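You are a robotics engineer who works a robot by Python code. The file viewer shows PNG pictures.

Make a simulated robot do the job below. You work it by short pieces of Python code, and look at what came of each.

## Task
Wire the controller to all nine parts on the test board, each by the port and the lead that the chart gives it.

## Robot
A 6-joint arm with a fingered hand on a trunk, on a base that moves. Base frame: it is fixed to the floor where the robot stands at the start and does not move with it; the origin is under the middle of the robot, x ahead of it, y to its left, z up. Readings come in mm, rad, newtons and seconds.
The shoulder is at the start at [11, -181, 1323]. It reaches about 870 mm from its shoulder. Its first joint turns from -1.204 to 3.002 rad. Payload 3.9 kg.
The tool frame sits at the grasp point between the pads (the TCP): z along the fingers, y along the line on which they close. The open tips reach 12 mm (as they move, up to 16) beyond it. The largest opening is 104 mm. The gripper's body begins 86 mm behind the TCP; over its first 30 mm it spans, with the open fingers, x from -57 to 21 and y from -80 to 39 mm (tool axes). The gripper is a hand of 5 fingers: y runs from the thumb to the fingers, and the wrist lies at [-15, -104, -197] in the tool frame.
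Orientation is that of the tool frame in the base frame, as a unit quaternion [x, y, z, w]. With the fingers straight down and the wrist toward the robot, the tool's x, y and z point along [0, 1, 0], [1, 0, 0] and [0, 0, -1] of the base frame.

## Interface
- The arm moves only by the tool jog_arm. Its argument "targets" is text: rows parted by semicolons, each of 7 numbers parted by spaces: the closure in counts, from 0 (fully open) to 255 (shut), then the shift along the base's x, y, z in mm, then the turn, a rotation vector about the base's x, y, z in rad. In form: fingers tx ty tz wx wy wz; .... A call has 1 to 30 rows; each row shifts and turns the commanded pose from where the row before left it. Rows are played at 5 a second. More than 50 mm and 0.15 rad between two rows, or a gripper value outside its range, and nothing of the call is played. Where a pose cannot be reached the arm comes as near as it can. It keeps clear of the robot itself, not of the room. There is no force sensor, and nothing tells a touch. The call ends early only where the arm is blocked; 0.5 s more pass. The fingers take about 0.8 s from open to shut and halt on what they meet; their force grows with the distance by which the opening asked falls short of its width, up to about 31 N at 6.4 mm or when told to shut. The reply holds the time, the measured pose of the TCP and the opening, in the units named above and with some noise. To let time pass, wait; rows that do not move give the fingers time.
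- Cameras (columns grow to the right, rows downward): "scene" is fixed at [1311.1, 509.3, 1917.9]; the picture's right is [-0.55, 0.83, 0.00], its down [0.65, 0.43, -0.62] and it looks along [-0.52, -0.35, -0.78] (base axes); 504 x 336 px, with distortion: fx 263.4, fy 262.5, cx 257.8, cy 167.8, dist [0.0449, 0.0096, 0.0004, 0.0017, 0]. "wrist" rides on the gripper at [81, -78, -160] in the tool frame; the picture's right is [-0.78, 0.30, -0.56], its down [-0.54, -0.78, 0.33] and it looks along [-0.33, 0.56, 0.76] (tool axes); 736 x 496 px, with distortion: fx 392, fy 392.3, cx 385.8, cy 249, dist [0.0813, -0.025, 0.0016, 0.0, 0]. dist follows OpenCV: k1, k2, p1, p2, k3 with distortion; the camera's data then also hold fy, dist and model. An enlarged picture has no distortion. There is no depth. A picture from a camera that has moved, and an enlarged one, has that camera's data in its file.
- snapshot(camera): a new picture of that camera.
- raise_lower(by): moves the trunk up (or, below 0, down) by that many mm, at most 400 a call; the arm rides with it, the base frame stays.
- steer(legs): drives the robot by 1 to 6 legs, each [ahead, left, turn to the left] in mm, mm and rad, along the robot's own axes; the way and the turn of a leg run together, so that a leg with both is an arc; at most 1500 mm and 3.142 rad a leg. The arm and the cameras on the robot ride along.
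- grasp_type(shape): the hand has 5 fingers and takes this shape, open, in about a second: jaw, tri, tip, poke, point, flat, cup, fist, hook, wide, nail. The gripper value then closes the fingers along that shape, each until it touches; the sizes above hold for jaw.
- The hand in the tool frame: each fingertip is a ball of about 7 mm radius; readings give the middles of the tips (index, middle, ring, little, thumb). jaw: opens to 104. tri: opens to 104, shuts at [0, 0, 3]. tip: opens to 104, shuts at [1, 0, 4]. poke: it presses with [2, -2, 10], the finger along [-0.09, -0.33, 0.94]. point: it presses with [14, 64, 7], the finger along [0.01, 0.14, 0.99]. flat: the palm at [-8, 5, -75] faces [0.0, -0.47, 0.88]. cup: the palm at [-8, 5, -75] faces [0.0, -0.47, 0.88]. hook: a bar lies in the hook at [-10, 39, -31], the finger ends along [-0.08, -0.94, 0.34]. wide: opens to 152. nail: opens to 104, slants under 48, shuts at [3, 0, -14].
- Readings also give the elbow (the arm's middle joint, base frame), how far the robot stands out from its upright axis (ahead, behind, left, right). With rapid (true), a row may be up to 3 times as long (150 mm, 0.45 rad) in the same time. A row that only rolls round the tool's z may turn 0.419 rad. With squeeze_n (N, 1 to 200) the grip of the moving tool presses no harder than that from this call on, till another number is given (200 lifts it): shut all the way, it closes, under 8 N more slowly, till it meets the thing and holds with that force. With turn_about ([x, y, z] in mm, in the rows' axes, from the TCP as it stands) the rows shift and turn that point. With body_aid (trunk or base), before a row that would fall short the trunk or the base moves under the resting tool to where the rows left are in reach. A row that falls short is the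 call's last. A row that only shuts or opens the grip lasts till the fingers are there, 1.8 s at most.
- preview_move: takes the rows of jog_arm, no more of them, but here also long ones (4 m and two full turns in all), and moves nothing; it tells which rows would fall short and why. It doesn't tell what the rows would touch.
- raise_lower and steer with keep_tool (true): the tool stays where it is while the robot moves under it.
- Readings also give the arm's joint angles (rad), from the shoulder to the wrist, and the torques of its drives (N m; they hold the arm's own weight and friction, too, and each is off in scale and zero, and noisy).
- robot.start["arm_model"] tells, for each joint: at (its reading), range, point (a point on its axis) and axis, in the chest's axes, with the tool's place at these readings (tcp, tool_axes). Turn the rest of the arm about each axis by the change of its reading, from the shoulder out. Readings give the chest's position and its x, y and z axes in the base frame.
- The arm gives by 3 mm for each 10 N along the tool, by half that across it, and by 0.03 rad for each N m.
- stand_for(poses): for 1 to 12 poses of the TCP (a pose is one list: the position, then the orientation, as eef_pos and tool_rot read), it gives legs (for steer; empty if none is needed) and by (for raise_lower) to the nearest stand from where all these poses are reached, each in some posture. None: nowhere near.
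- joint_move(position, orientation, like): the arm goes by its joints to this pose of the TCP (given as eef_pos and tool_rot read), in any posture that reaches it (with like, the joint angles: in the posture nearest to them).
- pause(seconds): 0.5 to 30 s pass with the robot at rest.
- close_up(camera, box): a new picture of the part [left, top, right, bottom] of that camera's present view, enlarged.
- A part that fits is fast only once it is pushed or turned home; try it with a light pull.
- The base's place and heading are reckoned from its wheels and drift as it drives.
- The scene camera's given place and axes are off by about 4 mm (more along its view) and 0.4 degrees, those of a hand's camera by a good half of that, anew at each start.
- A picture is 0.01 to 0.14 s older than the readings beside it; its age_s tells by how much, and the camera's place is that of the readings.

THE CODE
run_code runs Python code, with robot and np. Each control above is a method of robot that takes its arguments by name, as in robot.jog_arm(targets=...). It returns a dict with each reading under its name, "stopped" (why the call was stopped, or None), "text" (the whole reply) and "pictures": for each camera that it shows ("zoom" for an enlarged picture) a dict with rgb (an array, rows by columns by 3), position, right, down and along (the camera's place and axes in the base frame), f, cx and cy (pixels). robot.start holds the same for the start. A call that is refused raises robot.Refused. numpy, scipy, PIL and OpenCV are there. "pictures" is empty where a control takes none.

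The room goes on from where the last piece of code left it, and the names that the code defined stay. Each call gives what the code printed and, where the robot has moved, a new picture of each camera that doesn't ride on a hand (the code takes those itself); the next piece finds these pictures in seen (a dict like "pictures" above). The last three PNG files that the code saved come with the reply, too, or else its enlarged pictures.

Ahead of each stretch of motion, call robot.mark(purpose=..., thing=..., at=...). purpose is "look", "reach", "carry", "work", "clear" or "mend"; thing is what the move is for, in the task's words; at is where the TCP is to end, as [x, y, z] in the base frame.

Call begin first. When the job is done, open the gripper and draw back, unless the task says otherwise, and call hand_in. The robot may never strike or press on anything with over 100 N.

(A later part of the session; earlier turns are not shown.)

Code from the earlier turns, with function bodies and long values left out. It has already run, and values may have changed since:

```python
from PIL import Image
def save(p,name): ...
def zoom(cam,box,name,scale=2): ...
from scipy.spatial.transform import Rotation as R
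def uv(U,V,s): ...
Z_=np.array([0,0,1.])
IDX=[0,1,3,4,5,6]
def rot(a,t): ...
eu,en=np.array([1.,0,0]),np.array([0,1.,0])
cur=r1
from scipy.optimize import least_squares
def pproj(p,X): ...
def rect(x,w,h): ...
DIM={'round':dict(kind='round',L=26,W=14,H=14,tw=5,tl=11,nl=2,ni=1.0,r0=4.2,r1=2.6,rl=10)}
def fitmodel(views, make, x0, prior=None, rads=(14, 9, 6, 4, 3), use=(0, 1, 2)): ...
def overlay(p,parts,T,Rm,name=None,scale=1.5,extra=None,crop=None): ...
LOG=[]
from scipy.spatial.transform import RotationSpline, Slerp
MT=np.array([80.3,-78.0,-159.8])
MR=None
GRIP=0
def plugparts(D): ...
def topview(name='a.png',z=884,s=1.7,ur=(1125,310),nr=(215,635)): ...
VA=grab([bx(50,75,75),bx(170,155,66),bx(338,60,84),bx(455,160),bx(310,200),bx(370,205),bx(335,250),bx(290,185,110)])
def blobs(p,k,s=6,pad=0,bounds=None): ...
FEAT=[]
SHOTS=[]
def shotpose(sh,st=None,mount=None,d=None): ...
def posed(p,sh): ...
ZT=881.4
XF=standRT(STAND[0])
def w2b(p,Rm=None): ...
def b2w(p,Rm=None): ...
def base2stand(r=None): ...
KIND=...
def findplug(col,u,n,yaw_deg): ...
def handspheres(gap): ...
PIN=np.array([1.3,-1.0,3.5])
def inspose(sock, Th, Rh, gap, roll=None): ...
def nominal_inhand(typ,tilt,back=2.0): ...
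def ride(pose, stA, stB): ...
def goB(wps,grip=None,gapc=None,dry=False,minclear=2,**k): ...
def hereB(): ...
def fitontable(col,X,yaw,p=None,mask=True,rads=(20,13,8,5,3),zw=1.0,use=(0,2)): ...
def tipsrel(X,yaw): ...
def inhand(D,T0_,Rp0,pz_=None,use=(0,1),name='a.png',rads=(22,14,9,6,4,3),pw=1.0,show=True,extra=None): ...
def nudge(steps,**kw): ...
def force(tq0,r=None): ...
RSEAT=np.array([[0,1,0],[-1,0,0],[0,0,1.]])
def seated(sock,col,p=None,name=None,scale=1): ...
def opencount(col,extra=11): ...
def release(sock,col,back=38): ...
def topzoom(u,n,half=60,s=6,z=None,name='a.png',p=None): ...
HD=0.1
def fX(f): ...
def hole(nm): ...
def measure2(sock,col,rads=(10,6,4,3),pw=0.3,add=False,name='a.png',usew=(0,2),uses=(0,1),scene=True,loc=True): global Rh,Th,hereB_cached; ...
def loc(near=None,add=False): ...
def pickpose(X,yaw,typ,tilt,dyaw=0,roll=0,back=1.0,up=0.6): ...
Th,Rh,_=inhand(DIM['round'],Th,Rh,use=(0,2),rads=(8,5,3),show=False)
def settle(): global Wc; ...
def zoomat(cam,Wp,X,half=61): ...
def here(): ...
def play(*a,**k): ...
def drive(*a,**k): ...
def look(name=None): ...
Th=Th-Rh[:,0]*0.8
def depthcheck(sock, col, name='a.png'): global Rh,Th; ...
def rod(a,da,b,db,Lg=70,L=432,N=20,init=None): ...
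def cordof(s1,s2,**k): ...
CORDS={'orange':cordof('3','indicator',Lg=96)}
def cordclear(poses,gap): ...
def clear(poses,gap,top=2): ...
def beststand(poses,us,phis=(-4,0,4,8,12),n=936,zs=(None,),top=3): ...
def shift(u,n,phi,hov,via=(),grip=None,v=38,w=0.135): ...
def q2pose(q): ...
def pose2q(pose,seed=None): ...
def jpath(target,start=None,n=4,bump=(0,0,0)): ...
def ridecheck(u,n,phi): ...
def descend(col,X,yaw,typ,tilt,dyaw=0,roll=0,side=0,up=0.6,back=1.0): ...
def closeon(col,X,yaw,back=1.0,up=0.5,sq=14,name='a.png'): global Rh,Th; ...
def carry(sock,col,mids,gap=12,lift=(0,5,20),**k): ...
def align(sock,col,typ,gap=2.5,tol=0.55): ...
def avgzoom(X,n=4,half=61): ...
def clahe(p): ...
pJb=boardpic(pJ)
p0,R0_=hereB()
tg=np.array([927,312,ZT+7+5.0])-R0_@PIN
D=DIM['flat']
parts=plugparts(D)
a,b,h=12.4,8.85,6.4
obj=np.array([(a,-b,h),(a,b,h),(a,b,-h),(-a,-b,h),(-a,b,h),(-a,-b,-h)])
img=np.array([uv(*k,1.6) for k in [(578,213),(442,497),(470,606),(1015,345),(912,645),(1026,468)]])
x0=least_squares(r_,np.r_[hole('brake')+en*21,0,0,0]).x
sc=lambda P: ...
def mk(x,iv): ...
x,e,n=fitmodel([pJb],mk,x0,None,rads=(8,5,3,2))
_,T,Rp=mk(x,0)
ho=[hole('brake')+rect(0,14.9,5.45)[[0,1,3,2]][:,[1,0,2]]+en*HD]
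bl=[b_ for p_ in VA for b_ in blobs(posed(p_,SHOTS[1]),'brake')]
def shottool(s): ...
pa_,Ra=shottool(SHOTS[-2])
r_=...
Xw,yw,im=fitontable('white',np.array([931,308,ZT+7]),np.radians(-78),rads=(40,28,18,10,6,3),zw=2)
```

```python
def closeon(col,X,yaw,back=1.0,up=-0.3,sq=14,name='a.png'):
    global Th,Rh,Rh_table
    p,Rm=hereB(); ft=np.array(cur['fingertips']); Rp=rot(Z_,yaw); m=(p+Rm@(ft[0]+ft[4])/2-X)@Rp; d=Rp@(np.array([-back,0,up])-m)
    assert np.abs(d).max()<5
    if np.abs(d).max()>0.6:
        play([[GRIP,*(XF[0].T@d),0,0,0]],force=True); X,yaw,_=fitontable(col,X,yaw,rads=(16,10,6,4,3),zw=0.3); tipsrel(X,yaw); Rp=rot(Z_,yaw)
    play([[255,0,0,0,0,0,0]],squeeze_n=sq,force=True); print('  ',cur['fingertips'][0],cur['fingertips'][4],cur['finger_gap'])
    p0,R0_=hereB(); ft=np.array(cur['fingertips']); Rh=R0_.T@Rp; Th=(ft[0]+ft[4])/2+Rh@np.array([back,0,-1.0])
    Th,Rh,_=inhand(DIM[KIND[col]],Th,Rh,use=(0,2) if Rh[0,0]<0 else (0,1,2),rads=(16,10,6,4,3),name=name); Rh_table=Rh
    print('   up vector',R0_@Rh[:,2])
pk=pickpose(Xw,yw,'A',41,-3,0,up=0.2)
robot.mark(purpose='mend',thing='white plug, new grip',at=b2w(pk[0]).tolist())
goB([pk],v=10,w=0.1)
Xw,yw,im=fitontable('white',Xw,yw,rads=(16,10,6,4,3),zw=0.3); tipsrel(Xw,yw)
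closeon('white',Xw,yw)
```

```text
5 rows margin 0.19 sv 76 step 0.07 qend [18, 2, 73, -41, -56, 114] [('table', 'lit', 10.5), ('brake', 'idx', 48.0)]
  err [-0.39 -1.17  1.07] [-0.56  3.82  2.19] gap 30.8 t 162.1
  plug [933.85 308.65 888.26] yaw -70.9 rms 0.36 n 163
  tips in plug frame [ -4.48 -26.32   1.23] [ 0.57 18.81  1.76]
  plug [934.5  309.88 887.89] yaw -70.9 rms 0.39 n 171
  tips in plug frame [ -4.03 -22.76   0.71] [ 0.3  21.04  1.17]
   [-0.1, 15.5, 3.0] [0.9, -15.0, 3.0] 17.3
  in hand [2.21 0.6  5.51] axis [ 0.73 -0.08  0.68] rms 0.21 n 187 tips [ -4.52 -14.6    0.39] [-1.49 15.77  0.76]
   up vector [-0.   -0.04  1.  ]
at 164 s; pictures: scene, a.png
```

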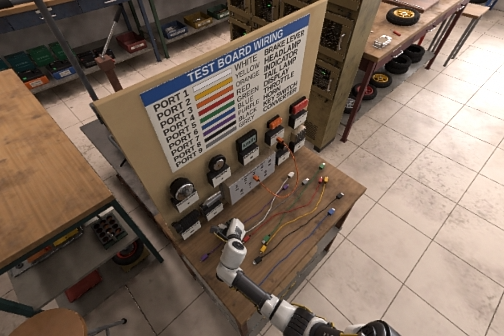

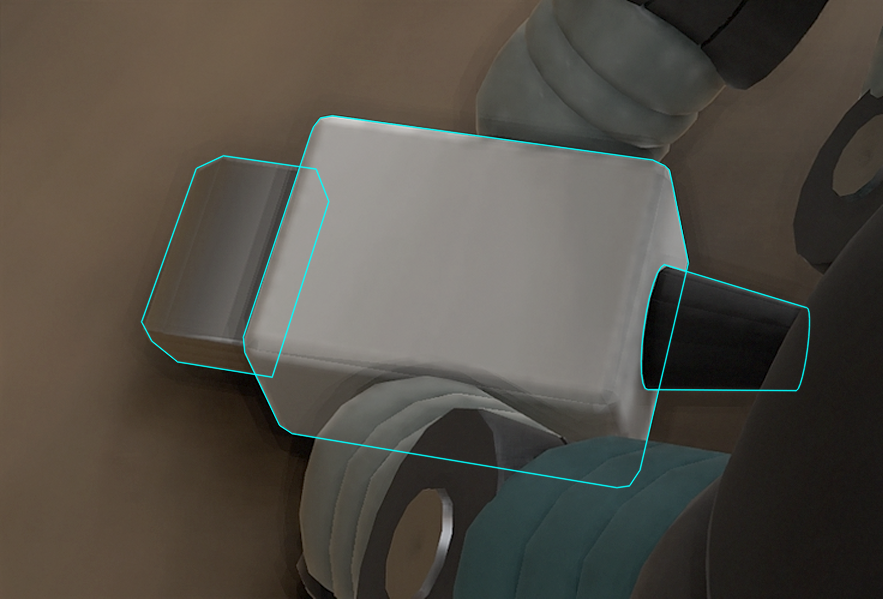

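```python
import inspect
from PIL import Image
Image.new('RGB',(8,8)).save('t.png')
fs=[k for k,v in globals().items() if callable(v) and getattr(v,'__module__',None) in ('__main__',None,globals().get('__name__')) and hasattr(v,'__code__')]
print(fs)
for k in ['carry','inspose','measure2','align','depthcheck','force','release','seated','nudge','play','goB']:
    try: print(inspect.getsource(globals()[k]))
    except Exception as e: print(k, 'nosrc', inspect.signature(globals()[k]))
```

```text
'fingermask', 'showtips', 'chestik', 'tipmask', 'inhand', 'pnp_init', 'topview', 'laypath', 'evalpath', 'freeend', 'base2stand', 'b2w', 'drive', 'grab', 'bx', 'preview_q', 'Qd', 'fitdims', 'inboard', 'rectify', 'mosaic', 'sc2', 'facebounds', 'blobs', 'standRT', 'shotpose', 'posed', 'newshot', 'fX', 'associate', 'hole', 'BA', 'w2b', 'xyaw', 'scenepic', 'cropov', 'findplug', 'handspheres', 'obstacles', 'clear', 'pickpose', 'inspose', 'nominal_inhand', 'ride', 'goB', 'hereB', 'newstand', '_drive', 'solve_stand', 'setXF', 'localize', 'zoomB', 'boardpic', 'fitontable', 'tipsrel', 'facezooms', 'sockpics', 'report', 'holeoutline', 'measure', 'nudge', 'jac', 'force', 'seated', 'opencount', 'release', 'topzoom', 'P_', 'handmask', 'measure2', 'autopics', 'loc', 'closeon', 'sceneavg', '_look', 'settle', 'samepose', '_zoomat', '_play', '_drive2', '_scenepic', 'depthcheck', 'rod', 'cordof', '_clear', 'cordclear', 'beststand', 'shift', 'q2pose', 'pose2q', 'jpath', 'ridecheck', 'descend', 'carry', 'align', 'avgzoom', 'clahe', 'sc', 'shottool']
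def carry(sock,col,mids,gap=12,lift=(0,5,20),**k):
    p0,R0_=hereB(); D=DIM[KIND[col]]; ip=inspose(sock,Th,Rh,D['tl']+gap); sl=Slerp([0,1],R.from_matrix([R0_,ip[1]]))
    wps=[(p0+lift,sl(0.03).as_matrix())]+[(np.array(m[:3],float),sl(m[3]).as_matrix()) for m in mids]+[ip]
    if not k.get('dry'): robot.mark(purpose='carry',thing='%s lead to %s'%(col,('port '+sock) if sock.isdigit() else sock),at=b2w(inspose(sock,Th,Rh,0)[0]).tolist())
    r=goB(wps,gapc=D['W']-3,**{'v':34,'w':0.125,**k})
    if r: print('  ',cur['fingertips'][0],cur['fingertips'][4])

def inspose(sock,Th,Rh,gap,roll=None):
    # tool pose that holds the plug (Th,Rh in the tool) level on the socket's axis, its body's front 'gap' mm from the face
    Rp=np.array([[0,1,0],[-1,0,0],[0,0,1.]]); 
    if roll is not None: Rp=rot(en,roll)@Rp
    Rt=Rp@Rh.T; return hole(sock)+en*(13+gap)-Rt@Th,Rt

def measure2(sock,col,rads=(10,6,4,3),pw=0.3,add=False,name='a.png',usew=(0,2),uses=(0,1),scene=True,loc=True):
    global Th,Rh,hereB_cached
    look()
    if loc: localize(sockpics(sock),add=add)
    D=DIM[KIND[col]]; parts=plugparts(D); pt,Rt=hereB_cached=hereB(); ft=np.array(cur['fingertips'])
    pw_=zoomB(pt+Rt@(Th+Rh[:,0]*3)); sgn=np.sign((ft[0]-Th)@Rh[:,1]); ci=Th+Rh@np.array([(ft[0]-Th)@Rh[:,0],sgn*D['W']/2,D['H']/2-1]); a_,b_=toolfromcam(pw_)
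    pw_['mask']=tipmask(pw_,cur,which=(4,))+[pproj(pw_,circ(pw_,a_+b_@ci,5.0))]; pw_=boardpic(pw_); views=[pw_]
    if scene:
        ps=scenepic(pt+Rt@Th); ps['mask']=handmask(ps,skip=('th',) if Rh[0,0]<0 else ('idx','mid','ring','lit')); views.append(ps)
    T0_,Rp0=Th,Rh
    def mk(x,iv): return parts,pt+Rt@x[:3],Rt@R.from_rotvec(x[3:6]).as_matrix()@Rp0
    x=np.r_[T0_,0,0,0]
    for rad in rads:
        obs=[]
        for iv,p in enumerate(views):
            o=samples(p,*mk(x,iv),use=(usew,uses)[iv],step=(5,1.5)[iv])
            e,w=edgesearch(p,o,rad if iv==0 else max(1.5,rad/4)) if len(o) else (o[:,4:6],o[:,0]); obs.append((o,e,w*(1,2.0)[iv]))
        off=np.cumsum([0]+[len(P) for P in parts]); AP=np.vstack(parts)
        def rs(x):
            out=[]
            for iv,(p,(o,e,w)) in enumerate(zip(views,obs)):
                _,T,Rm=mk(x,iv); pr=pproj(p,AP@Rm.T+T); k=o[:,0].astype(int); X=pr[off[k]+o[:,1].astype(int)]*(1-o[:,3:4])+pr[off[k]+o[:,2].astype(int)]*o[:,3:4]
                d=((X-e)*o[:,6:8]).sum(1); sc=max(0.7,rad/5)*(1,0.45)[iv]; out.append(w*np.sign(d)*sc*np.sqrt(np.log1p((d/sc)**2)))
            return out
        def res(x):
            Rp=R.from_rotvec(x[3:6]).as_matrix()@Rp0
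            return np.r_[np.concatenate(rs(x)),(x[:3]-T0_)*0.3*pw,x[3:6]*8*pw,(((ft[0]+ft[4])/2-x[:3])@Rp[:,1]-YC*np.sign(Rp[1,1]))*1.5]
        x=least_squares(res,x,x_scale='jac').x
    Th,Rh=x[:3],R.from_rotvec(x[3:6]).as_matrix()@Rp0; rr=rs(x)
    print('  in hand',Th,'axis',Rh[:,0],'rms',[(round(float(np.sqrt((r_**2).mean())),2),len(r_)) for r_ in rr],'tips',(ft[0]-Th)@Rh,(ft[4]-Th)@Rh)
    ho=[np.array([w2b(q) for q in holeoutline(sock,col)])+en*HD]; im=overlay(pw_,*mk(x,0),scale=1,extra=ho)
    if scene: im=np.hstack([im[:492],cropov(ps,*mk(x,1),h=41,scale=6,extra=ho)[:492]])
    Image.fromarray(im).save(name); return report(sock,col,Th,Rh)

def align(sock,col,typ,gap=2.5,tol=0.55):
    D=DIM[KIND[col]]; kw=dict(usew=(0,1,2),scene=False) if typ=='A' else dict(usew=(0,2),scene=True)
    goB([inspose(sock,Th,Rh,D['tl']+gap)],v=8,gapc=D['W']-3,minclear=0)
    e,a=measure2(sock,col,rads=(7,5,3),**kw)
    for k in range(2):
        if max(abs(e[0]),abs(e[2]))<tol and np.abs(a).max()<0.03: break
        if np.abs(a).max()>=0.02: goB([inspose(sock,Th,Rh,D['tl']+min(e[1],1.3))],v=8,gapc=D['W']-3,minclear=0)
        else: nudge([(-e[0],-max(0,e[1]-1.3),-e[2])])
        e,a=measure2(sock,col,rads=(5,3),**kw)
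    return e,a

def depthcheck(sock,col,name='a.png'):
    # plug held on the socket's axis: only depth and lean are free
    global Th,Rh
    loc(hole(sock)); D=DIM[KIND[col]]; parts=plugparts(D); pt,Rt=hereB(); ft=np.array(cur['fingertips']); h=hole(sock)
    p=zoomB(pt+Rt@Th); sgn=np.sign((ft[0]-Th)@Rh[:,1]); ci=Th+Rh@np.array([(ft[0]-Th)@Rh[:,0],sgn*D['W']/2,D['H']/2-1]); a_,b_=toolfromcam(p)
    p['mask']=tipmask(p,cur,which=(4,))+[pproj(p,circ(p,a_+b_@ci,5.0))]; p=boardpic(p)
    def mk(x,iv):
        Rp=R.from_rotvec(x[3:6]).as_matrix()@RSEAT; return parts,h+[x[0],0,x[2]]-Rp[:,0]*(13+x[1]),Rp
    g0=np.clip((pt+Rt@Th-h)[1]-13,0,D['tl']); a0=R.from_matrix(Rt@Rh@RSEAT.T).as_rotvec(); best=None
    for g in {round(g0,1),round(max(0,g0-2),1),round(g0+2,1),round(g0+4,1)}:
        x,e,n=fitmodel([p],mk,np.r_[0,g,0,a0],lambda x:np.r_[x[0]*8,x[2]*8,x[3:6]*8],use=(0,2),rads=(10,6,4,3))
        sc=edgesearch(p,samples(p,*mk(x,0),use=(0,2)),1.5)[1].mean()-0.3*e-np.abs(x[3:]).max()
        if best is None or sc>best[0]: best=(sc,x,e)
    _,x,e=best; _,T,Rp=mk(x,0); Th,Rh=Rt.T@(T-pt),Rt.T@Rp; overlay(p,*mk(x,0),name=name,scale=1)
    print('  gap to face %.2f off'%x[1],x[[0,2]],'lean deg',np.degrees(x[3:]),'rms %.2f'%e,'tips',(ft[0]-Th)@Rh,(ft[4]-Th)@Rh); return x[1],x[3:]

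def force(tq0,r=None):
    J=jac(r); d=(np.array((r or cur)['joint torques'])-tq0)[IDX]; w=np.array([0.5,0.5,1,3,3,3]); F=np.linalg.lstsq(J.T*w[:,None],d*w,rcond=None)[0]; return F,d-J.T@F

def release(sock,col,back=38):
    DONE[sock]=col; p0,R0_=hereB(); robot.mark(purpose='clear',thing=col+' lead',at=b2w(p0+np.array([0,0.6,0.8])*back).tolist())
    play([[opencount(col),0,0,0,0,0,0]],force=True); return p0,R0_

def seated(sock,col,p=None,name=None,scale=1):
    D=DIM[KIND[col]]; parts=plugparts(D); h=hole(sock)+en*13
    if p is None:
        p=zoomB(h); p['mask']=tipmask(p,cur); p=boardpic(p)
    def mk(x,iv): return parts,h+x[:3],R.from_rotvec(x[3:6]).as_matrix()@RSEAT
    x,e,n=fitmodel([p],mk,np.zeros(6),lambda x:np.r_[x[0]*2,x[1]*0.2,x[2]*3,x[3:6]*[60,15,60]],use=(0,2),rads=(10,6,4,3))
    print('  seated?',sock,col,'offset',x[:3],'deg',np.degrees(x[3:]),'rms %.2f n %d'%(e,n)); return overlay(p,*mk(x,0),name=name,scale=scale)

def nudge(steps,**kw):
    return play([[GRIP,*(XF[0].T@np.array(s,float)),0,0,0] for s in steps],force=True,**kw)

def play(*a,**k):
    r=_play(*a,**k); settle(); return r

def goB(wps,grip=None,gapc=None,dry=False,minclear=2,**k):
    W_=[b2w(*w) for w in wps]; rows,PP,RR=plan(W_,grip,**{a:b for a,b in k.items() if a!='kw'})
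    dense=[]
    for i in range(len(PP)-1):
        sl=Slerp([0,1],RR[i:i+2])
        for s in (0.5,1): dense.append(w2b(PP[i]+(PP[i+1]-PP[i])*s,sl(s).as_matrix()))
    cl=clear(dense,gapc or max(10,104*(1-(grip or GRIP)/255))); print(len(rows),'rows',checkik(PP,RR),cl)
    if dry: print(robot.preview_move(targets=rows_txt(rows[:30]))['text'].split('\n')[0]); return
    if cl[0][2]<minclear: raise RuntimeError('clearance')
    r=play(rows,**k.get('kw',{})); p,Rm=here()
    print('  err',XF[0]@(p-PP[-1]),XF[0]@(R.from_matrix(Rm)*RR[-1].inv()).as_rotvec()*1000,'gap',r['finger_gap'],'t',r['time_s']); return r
at 164 s; pictures: t.png
```

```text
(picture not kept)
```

```python
print(DIM)
Image.new('RGB',(8,8)).save('t.png')
```

```text
{'round': {'kind': 'round', 'L': 26, 'W': 13.9, 'H': 13.9, 'tw': 5.3, 'tl': 9.0, 'nl': 1.9, 'ni': 1.3, 'r0': 4.2, 'r1': 2.75, 'rl': 10, 'b': 1.5}, 'flat': {'kind': 'rect', 'L': 26, 'W': 18.9, 'H': 14.0, 'tw': 14.0, 'tl': 9.0, 'nl': 2.0, 'ni': 0.85, 'r0': 4.2, 'r1': 2.75, 'rl': 10, 'b': 1.5, 'th': 4.55}, 'thick': {'kind': 'rect', 'L': 26, 'W': 18.9, 'H': 14.0, 'tw': 12.3, 'tl': 13.0, 'nl': 2.0, 'ni': 1.1, 'r0': 4.2, 'r1': 2.75, 'rl': 10, 'b': 1.5, 'th': 7.4}}
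at 164 s; pictures: t.png
```

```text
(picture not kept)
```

```python
print(hereB()[0],hole('brake'),Th,Rh)
Image.new('RGB',(8,8)).save('t.png')
```

```text
[932.95 313.47 890.59] [927.61 262.09 942.49] [2.21 0.6  5.51] [[ 0.73 -0.05  0.69]
 [-0.08 -1.    0.01]
 [ 0.68 -0.06 -0.73]]
at 164 s; pictures: t.png
```

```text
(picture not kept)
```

```python
carry('brake','white',[(932,305,932,0.7)],gap=7,dry=True)
carry('brake','white',[(932,305,932,0.7)],gap=7)
e,a=measure2('brake','white',usew=(0,1,2),scene=False)
pt,Rt=hereB(); p=avgzoom(pt+Rt@(Th+Rh[:,0]*8)); Image.fromarray(clahe(p)).save('b.png')
```

```text
5 rows margin 0.19 sv 76 step 0.11 qend [27, -2, 67, -52, -70, 127] [('table', 'lit', 16.6), ('brake', 'th', 23.2)]
every row is in reach
5 rows margin 0.19 sv 76 step 0.11 qend [27, -2, 67, -52, -70, 127] [('table', 'lit', 16.6), ('brake', 'th', 23.2)]
  err [-0.64  0.01 -1.88] [-2.84 -2.12  1.67] gap 17.1 t 165.7
   [-0.2, 14.7, 4.3] [0.9, -15.0, 3.0]
  loc n 20 med 0.22 max 2.3 shift [-0.24  0.65 -1.03] d [-0.62 -0.04 -1.01] [ 1.18  0.09 -0.11] ['brake', '2', '1', '7', '8', '6']
  in hand [1.96 0.93 5.27] axis [ 0.73 -0.08  0.68] rms [(0.43, 189)] tips [ -3.3  -13.57  -0.51] [-1.08 16.07  0.6 ]
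  tip-hole (u,n,z) [-1.25  8.36 -2.91] angles about (u,n,z) deg [-0.   -0.64  0.22]
at 166 s; pictures: scene, a.png, b.png
```

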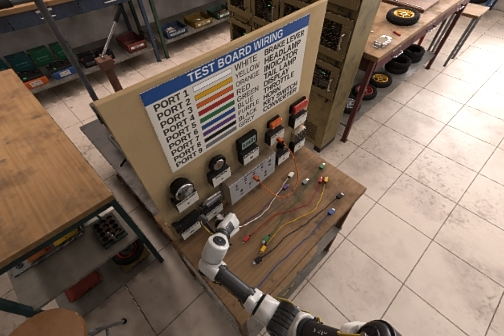

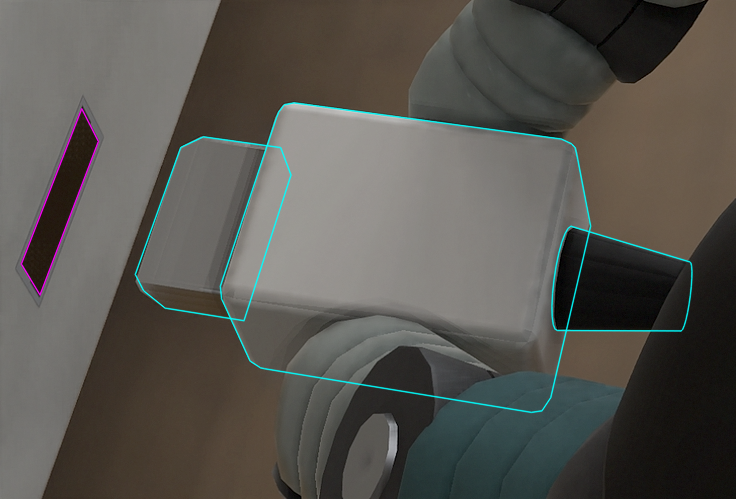

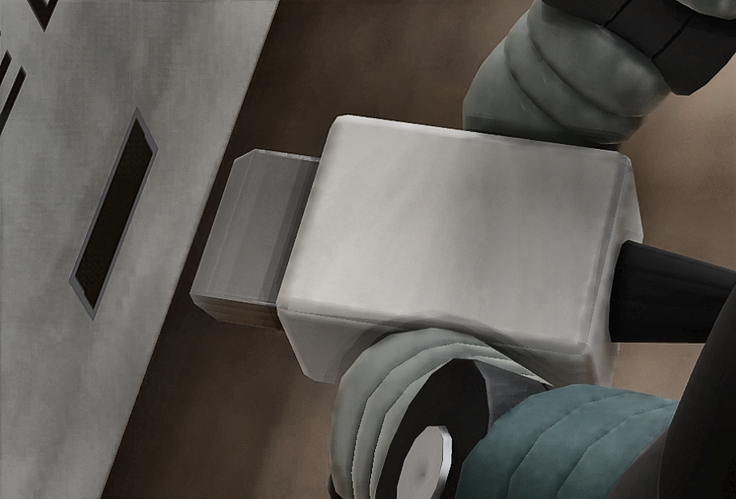

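```python
robot.mark(purpose='work',thing='white lead into brake lever',at=b2w(inspose('brake',Th,Rh,0)[0]).tolist())
nudge([(0.9,-3.6,2.0),(0.35,-3.2,0.9)])
e,a=measure2('brake','white',rads=(6,4,3),usew=(0,1,2),scene=False)
pt,Rt=hereB(); p=avgzoom(hole('brake')+en*4,half=45); Image.fromarray(clahe(p)).save('b.png')
```

```text
loc n 19 med 0.23 max 3.7 shift [ 0.67 -0.22  1.25] d [ 0.03 -0.23  0.24] [-0.34  1.4  -0.07] ['2', '1', '7', '8', '6']
  in hand [1.96 0.93 5.26] axis [ 0.72 -0.08  0.68] rms [(0.42, 187)] tips [ -3.31 -13.57  -0.45] [-1.06 16.08  0.54]
  tip-hole (u,n,z) [0.7  1.7  0.67] angles about (u,n,z) deg [ 0.01 -0.83  0.3 ]
at 166 s; pictures: scene, a.png, b.png
```

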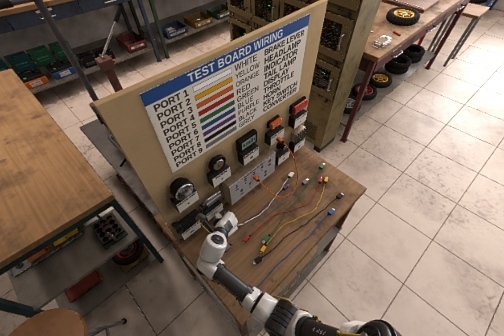

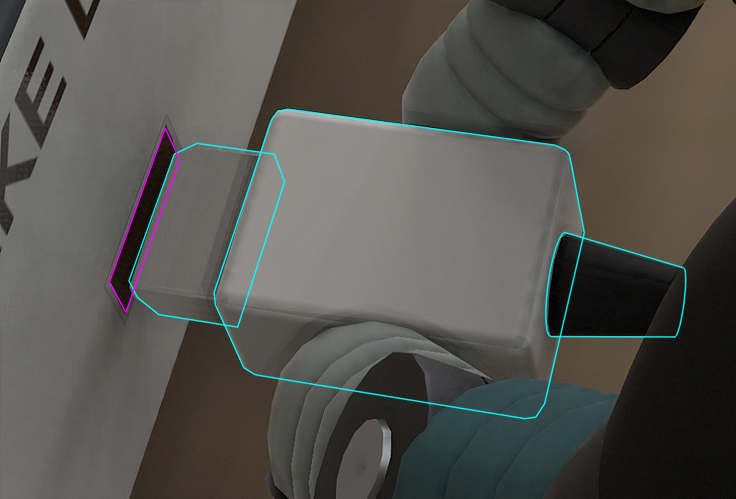

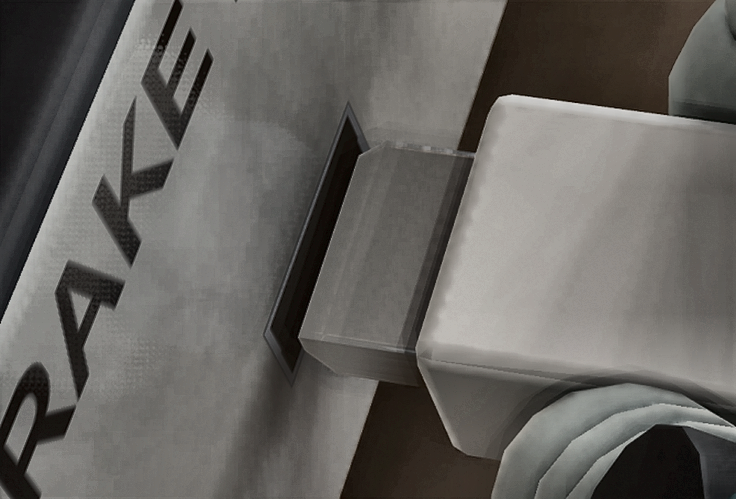

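```python
tq0=np.array(cur['joint torques'])
nudge([(-0.65,-1.2,-0.6),(0,-1.5,0)])
e,a=measure2('brake','white',rads=(6,4,3),usew=(0,2),scene=False)
print(force(tq0))
pt,Rt=hereB(); p=avgzoom(hole('brake')+en*4,half=45); Image.fromarray(clahe(p)).save('b.png')
```

```text
loc n 19 med 0.21 max 3.9 shift [-0.21  0.57 -1.53] d [-0.16  0.31 -1.28] [ 0.66  0.85 -0.99] ['2', '1', '7', '8', '6']
  in hand [1.67 0.84 5.1 ] axis [ 0.71 -0.1   0.69] rms [(0.25, 125)] tips [ -3.27 -13.61  -0.63] [-0.44 15.97  0.84]
  tip-hole (u,n,z) [ 0.71 -0.32  0.05] angles about (u,n,z) deg [0.91 0.02 1.5 ]
(array([-1.03, -2.13, -0.12]), array([ 0.18,  0.36,  0.3 ,  0.08, -0.02, -0.05]))
at 167 s; pictures: scene, a.png, b.png
```

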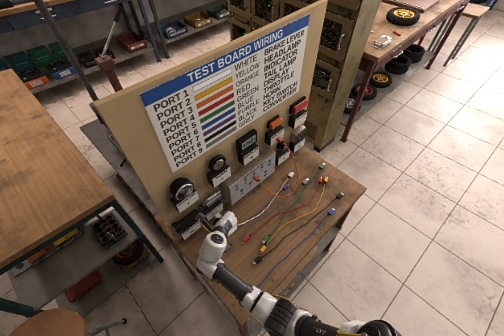

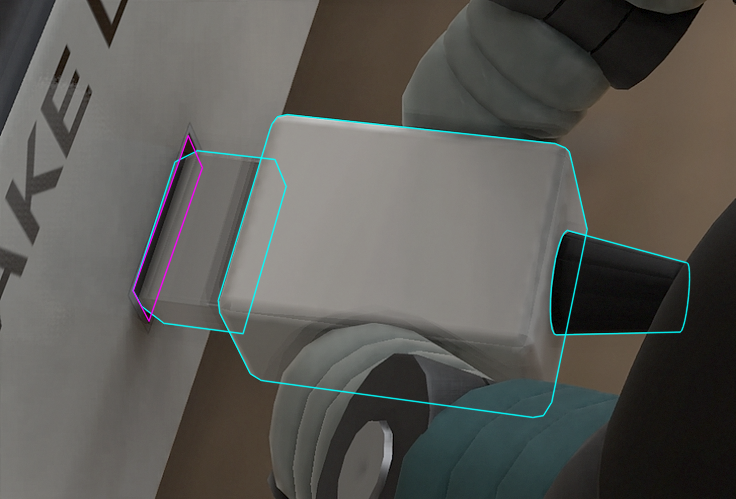

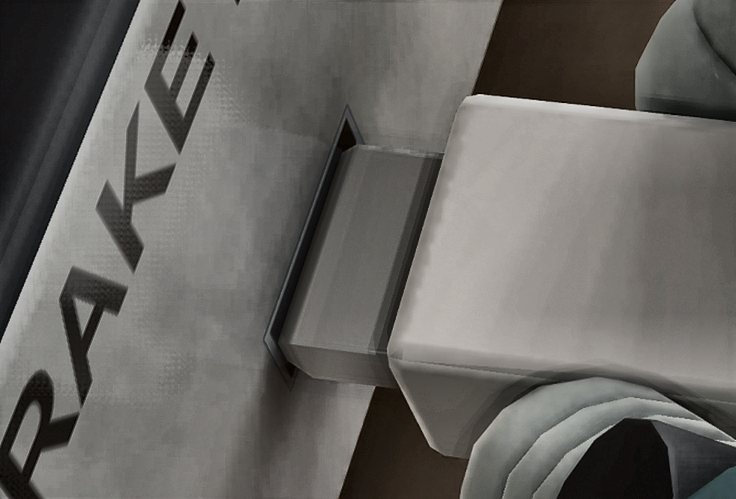

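```python
nudge([(-0.45,-2,-0.1),(0.1,-3,-0.3),(0.2,-3,-0.3)])
print(force(tq0)); g,l=depthcheck('brake','white')
```

```text
(array([-1.39, -8.99, -0.55]), array([-0.23,  0.53,  0.54,  0.12, -0.02, -0.01]))
  loc n 14 med 0.23 max 4.4 shift [-0.16 -0.55  0.85] d [-0.31 -0.22 -0.43] [0.33 1.91 0.89] ['1', '7', '6']
  gap to face 5.39 off [-0.23  0.16] lean deg [2.3  0.24 3.87] rms 0.28 tips [ -1.81 -13.64   1.17] [ 0.63 15.21  0.57]
at 168 s; pictures: scene, a.png
```

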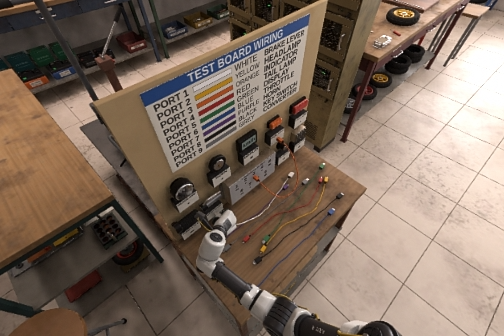

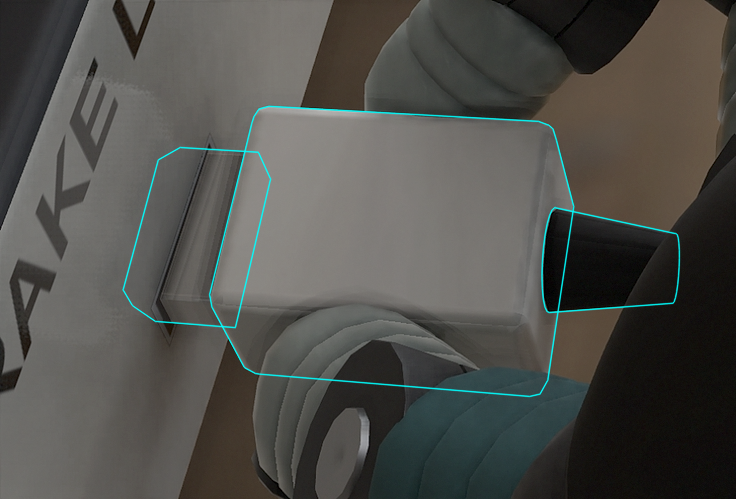

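```python
nudge([(1.2,-2,-0.8),(0.6,-3.5,-0.5),(0.4,-3.5,-0.4)])
print(force(tq0)); g,l=depthcheck('brake','white')
```

```text
(array([ -1.68, -11.1 ,  -1.8 ]), array([ 0.5 ,  0.12,  0.03,  0.04, -0.02, -0.05]))
  loc n 14 med 0.23 max 4.6 shift [ 1.07 -1.03  0.23] d [ 0.71 -1.14 -0.19] [-0.62  0.36 -0.46] ['2', '1', '7', '6']
  gap to face 0.34 off [-0.04  0.02] lean deg [-0.72 -1.25  1.82] rms 0.24 tips [  3.   -10.64   0.43] [ 3.92 13.49 -0.16]
at 169 s; pictures: scene, a.png
```

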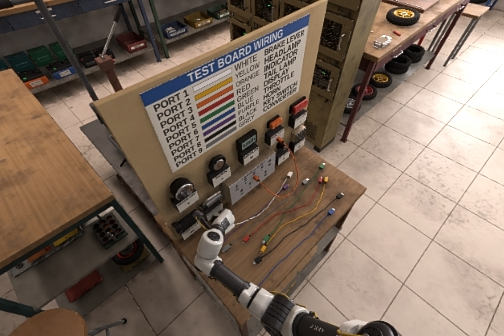

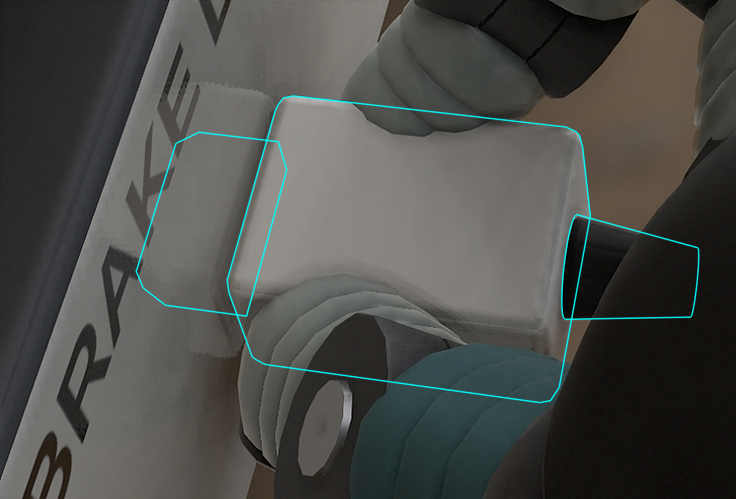

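```python
print(cur['finger_gap'],cur['fingertips'])
nudge([(0.3,-2,-0.3)])
print(force(tq0)); g,l=depthcheck('brake','white'); print(cur['finger_gap'],cur['fingertips'])
p=avgzoom(hole('brake')+en*4,half=45); Image.fromarray(clahe(p)).save('b.png')
```

```text
15.9 [[1.5, 12.9, 3.5], [-7.1, -2.8, -58.2], [-24.9, -3.5, -65.6], [-37.5, -5.3, -70.0], [0.4, -11.2, 2.2]]
(array([ -1.88, -13.05,  -1.72]), array([ 0.92,  0.21,  0.12,  0.1 , -0.05, -0.02]))
  loc n 16 med 0.18 max 3.5 shift [-0.94  2.51 -0.28] d [-0.22  1.26 -0.46] [0.74 0.73 1.02] ['2', '1', '7', '6']
  gap to face 0.19 off [-0.04  0.07] lean deg [-0.16 -0.48  0.85] rms 0.26 tips [  3.29 -10.63   0.19] [ 4.02 13.41  0.15]
15.5 [[1.5, 12.9, 3.5], [-7.1, -2.8, -58.2], [-24.9, -3.5, -65.6], [-37.5, -5.3, -70.0], [0.7, -11.1, 2.2]]
at 170 s; pictures: scene, a.png, b.png
```

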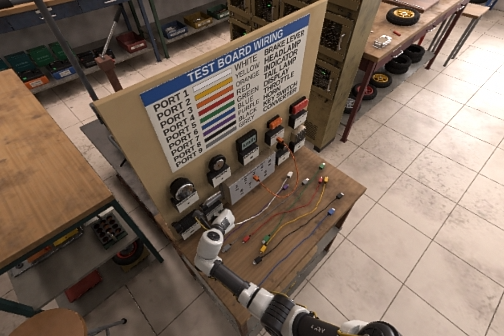

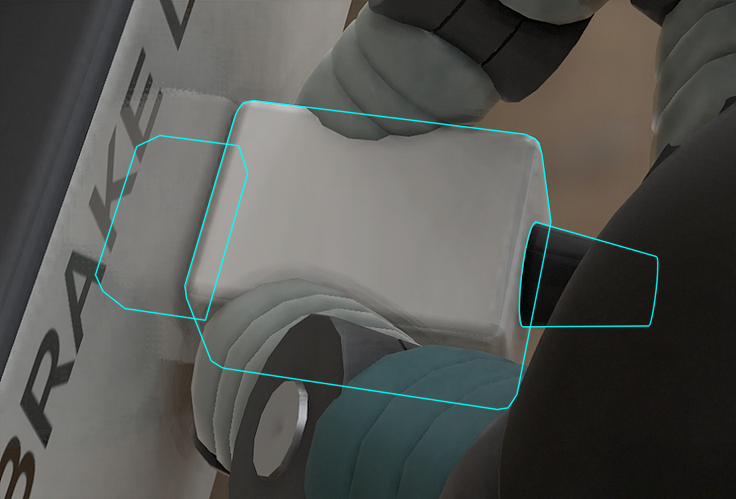

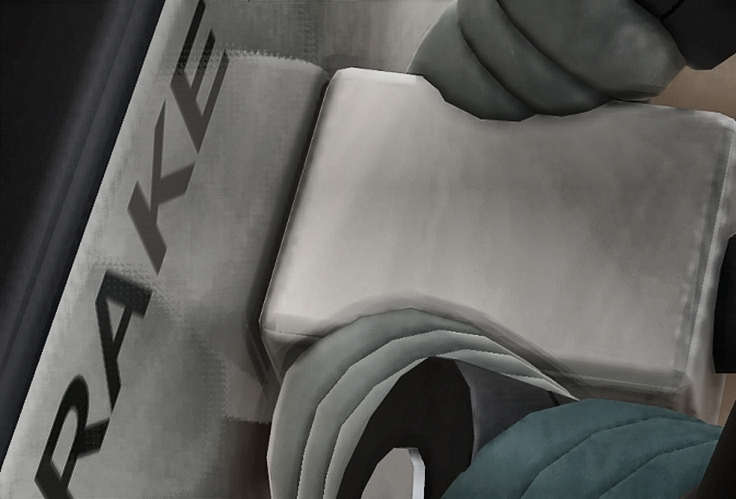

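```python
nudge([(0,6,0)])
p0,R0_=release('brake','white')
goB([(p0+[0,14,22],R0_),(p0+[-5,50,50],R0_)],minclear=-8)
loc(hole('brake')); im=seated('brake','white',name='a.png')
topview('b.png')
```

```text
4 rows margin 0.16 sv 80 step 0.13 qend [24, -3, 82, -50, -77, 118] [('plugbrake', 'idx', 1.9), ('brake', 'th', 4.1)]
  err [0.34 0.63 0.92] [-3.15 -1.12 -0.4 ] gap 27.1 t 173.0
  loc n 33 med 0.21 max 10.3 shift [-0.76 -0.43  0.32] d [-0.95  0.8  -0.18] [1.84 1.6  0.1 ] ['key', '2', '1', '7', '6', '8', '4', '9']
  seated? brake white offset [0.12 0.25 0.3 ] deg [-0.2  -1.85  0.19] rms 0.14 n 150
at 173 s; pictures: scene, a.png, b.png
```

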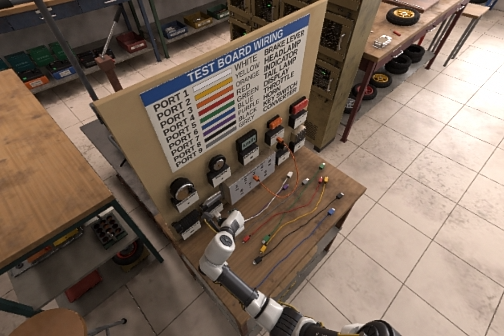

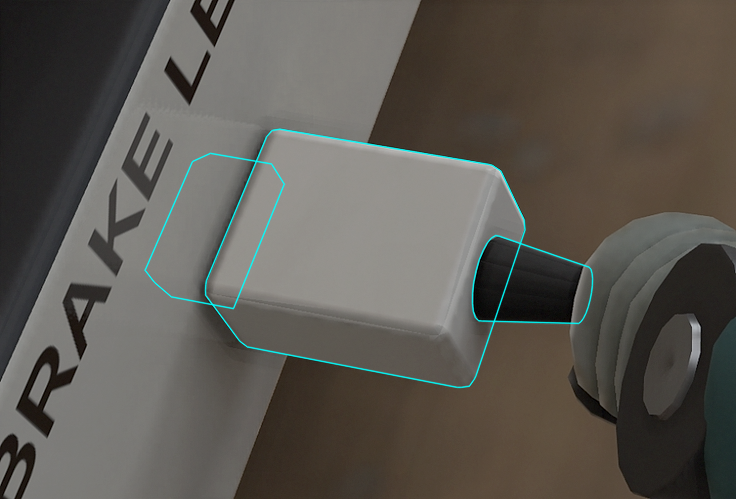

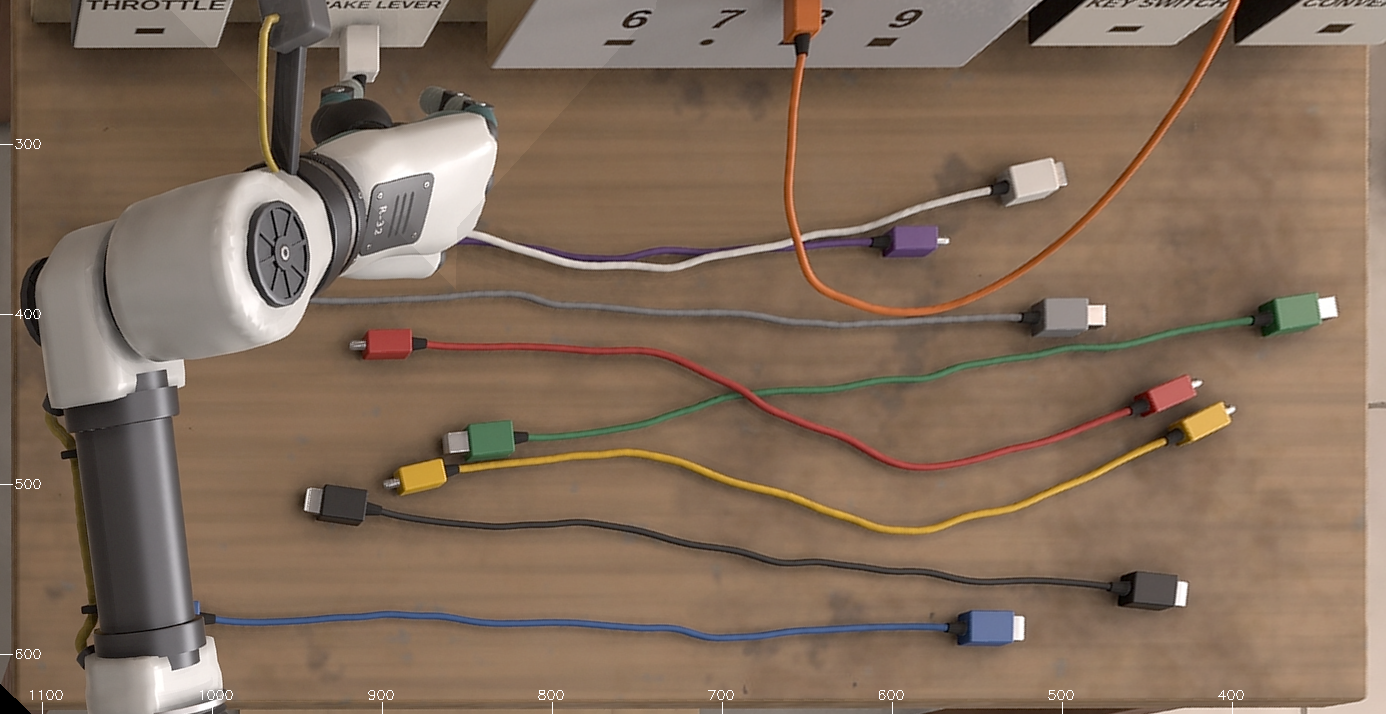

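```python
X,yaw,im=findplug('white',520,323,195); Image.fromarray(im).save('a.png')
print(CORDS['orange'][::4])
```

```text
white [523.5  323.84] yaw 192.7 rms 0.07
[[ 715.59  310.   1008.4 ]
 [ 697.7   384.15  974.04]
 [ 630.69  424.35  953.77]
 [ 570.45  412.38 1006.51]
 [ 560.26  369.1  1080.37]
 [ 565.61  298.09 1125.37]]
at 173 s; pictures: a.png
```

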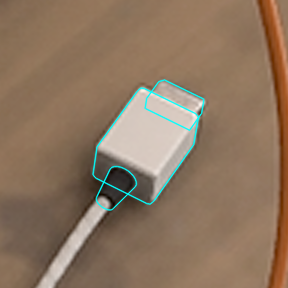

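```python
XW,yW=X,yaw
for tilt in (44,48,52):
  for roll in (0,):
    for dyaw in (0,8):
        pk=pickpose(XW,yW,'B',tilt,dyaw,roll); Thn,Rhn=nominal_inhand('B',tilt,1.0); ip=inspose('1',Thn,Rhn,0)
        print(tilt,roll,dyaw,clear([pk,(pk[0]+[0,0,24],pk[1])],30),'| ins',clear([ip],16))
pk=pickpose(XW,yW,'B',48); Thn,Rhn=nominal_inhand('B',48,1.0); ip=inspose('1',Thn,Rhn,0)
nm,P,r_=handspheres(30)
for i in (0,5,14,22,27,28,29,30,31): print(nm[i],(pk[1]@P[i]+pk[0]).round(),(ip[1]@P[i]+ip[0]).round())
print(beststand([(pk[0]+[0,0,24],pk[1]),pk,(np.array([650,380,920.]),Slerp([0,1],R.from_matrix([pk[1],ip[1]]))(0.3).as_matrix()),ip],range(800,1200,25),top=6))
print(base2stand())
Image.new('RGB',(8,8)).save('t.png')
```

```text
44 0 0 [('table', 'idx', 9.8), ('ctrl', 'mid', 19.0), ('orange', -12, 'wr', [575, 416, 998])] | ins [('ctrl', 'th', 7.1), ('horn', 'lit', 33.7)]
44 0 8 [('table', 'idx', 9.8), ('ctrl', 'idx', 25.2), ('orange', -21, 'wr', [575, 416, 998])] | ins [('ctrl', 'th', 7.1), ('horn', 'lit', 33.7)]
48 0 0 [('table', 'idx', 9.0), ('ctrl', 'idx', 19.1), ('orange', -8, 'wr', [587, 422, 981])] | ins [('ctrl', 'idx', 7.1), ('horn', 'lit', 37.7)]
48 0 8 [('table', 'idx', 9.0), ('ctrl', 'idx', 24.8), ('orange', -18, 'wr', [580, 420, 989])] | ins [('ctrl', 'idx', 7.1), ('horn', 'lit', 37.7)]
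52 0 0 [('table', 'idx', 8.1), ('ctrl', 'idx', 19.5), ('orange', -8, 'wr', [602, 425, 967])] | ins [('ctrl', 'idx', 7.0), ('horn', 'lit', 42.1)]
52 0 8 [('table', 'idx', 8.1), ('ctrl', 'idx', 24.5), ('orange', -18, 'wr', [587, 422, 981])] | ins [('ctrl', 'idx', 7.0), ('horn', 'lit', 42.1)]
idx [529. 303. 888.] [ 834.  288. 1009.]
idx [596. 307. 943.] [ 844.  354. 1064.]
lit [569. 307. 987.] [ 839.  328. 1108.]
th [578. 364. 938.] [ 785.  349. 1058.]
palm [597. 389. 987.] [ 765.  373. 1108.]
wr [ 612.  416. 1006.] [ 742.  393. 1126.]
wr [ 636.  455. 1035.] [ 709.  426. 1156.]
cam [684. 443. 939.] [ 731.  470. 1059.]
cam [691. 457. 948.] [ 719.  480. 1068.]
[(925, 12, 1323, 0.26, 70), (950, 12, 1323, 0.34, 69), (975, 12, 1323, 0.42, 67), (950, 8, 1323, 0.27, 65), (1000, 12, 1323, 0.5, 65), (975, 8, 1323, 0.35, 63)]
(np.float64(1165.73385120469), np.float64(948.5524328865317), np.float64(0.1545369107289445), 1323.4)
at 173 s; pictures: t.png
```

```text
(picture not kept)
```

```python
pk=pickpose(XW,yW,'B',50,-3); Thn,Rhn=nominal_inhand('B',50,1.0); ip=inspose('1',Thn,Rhn,0); sl=Slerp([0,1],R.from_matrix([pk[1],ip[1]]))
path=[(pk[0]+[20,170,35],pk[1]),(pk[0]+[0,0,24],pk[1]),pk,(pk[0]+[30,120,25],pk[1]),(np.array([700,480,950.]),sl(0.3).as_matrix()),(np.array([811,400,1000.]),sl(0.9).as_matrix()),ip]
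for u in range(900,1201,50): print(beststand(path,[u],n=942,top=2))
print({k:v for k,v in cur.items() if k not in ('text','pictures')})
Image.new('RGB',(8,8)).save('t.png')
```

```text
[(900, 12, 1323, -0.22, 69), (900, 8, 1323, -0.31, 64)]
[(950, 12, 1323, 0.03, 66), (950, 8, 1323, -0.07, 62)]
[(1000, 12, 1323, 0.32, 61), (1000, 8, 1323, 0.19, 57)]
[(1050, 8, 1323, 0.38, 50), (1050, 4, 1323, 0.33, 45)]
[(1100, 8, 1323, 0.45, 40), (1100, 4, 1323, 0.46, 33)]
[(1150, 8, 1323, 0.41, 9), (1150, -4, 1323, -1.0, 0)]
[(1200, 0, 1323, -1.0, 1), (1200, 8, 1323, -1.0, 2)]
{'stopped': None, 'time_s': 173.0, 'eef_pos': [983.5, 141.9, 996.7], 'tool_rot': [-0.567, 0.736, -0.22, -0.295], 'finger_gap': 27.1, 'shape': 'tip', 'fingertips': [[0.3, 21.1, 3.8], [-7.5, -4.4, -47.6], [-24.5, -6.6, -55.0], [-36.0, -7.8, -62.4], [0.3, -22.6, 4.0]], 'joint angles': [0.407, -0.061, 0.0, 1.447, -0.887, -1.354, 2.04], 'joint torques': [14.1, 0.47, -1.11, 8.32, -1.81, 0.5, 0.07], 'elbow': [1171.5, 540.5, 1029.0], "joints allow a turn about the tool's z of": [1.222, -4.712], 'trunk travel left (down, up)': [-426.0, 32.0], 'robot x, y, heading': [1340.2, 704.5, -1.605], 'stands out': [595.0, 317.0, 284.0, 380.0], 'chest position': [1337.6, 733.1, 1323.4], 'chest axes': [[-0.0306, -0.9995, -0.0042], [0.9995, -0.0306, 0.002], [-0.0021, -0.0042, 1.0]]}
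at 173 s; pictures: t.png
```

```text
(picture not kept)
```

```python
stA=np.array(base2stand()); stB=np.array((1010,942,np.radians(11),stA[3]))
A0=(pk[0]+[20,170,35],pk[1]); pre=ride(A0,stA,stB); print(pre[0],np.degrees(pose2q(pre)[0][IDX]),np.degrees(cur['joint angles'])[IDX])
h=hereB(); print(h[0],np.degrees((R.from_matrix(pre[1])*R.from_matrix(h[1]).inv()).magnitude()))
wps=jpath((pre[0]+[30,20,30],pre[1]),n=5,bump=(0,50,30)); print([w[0].round() for w in wps])
goB(wps,dry=True)
Image.new('RGB',(8,8)).save('t.png')
```

```text
[685.73 517.61 927.25] [-23.65  44.25 106.89 -19.78 -57.56  20.62] [ 23.32  -3.5   82.91 -50.82 -77.58 116.88]
[924.52 326.74 994.82] 128.38438873494178
[array([ 883.,  398., 1005.]), array([ 841.,  459., 1008.]), array([ 799.,  501., 1001.]), array([757., 525., 982.]), array([716., 538., 957.])]
21 rows margin 0.16 sv 45 step 0.14 qend [-27, 46, 117, -20, -66, 21] [('relbrake', 'th', 49.7), ('plugbrake', 'th', 52.2)]
every row is in reach
at 173 s; pictures: scene, t.png
```

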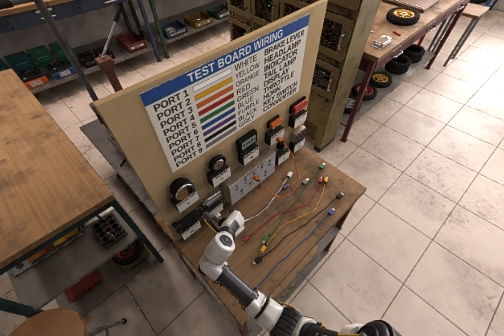

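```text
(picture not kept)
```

```python
robot.mark(purpose='reach',thing='white lead, other plug',at=b2w(pk[0]).tolist())
goB(wps,grip=opencount('white'))
ridecheck(1010,942,11)
drive(1010,942,11)
loc(hole('9')); print(hereB()[0]); save(Wc,'a.png')
```

```text
21 rows margin 0.16 sv 45 step 0.14 qend [-27, 46, 117, -20, -66, 21] [('relbrake', 'th', 49.7), ('plugbrake', 'th', 52.2)]
  err [0.95 1.77 0.02] [-5.67  3.19  7.41] gap 27.1 t 178.2
ride to [576.57 516.3  957.27] [('table', 'idx', 73.6), ('rel3', 'mid', 184.0)]
stand [1009.77  938.92    0.2  1323.4 ] hand [571.17 516.49 957.52]
  loc n 16 med 0.16 max 1.1 shift [-1.83 -0.15  0.42] d [-0.  -0.  -0.3] [-0.61  0.01 -0.04] ['5']
[571.71 513.78 958.51]
at 180 s; pictures: scene, a.png
```

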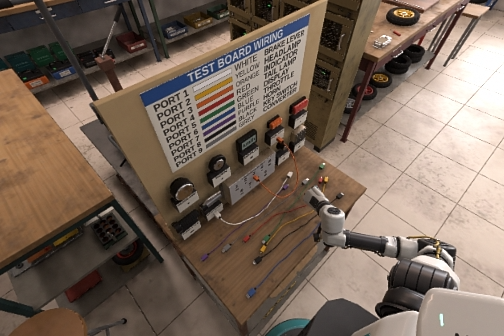

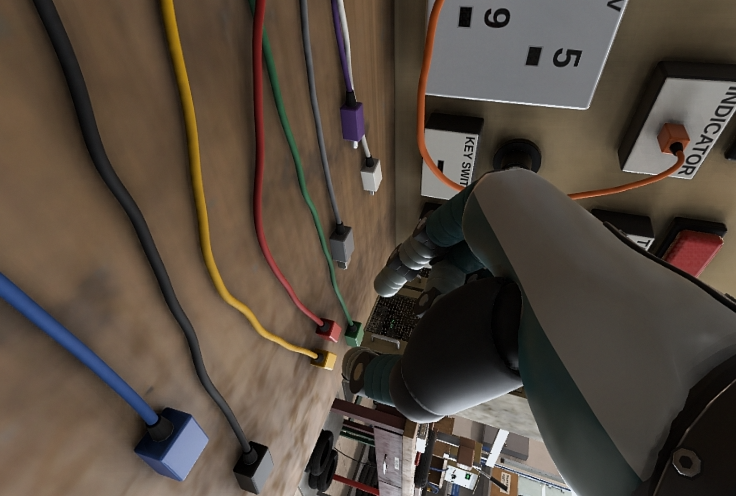

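```python
X1,y1,im=fitontable('white',XW,yW,rads=(14,9,6,4,3),zw=3)
pk=pickpose(XW,yW,'B',50,-2)
wps=[(pk[0]+[14,120,30],pk[1]),(pk[0]+[3,45,22],pk[1]),(pk[0]+[0,0,20],pk[1])]
goB(wps,v=32)
look(); save(Wc,'a.png'); topzoom(600,380,110,3)
```

```text
plug [523.53 323.78 887.84] yaw 192.5 rms 0.33 n 103
9 rows margin 0.47 sv 47 step 0.13 qend [17, 28, 67, -20, -43, -6] [('ctrl', 'idx', 17.5), ('key', 'idx', 27.9), ('orange', -9, 'palm', [580, 420, 989])]
  err [-2.11  0.56  0.14] [-2.1   1.31 -1.23] gap 26.7 t 183.3
at 183 s; pictures: scene, a.png
```

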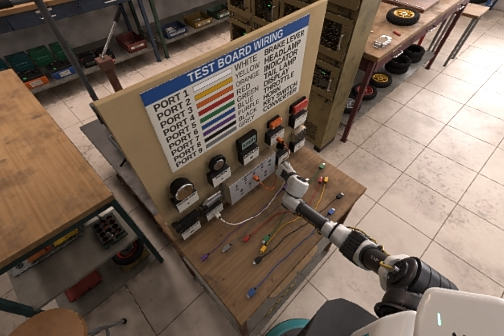

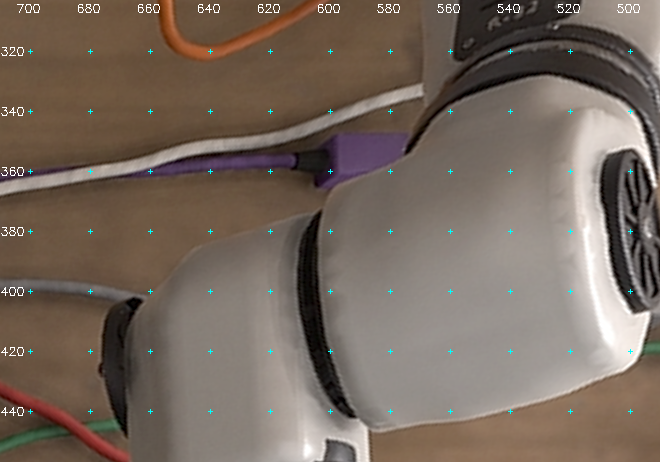

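```python
look(); save(Wc,'b.png'); zoom('scene',[240,135,330,225],'c.png',1)
loc(XW); X1,y1,im=fitontable('white',XW,yW,rads=(22,14,9,6,4,3),zw=2); Image.fromarray(im).save('a.png')
```

```text
loc n 3 med 0.33 max 1.1 shift [ 1.3   0.34 -0.35] d [ 0.48  0.18 -0.52] [ 0.7  -1.31  0.59] ['9', '5']
  plug [523.11 323.42 887.32] yaw 192.2 rms 0.22 n 170
at 183 s; pictures: b.png, c.png, a.png
```

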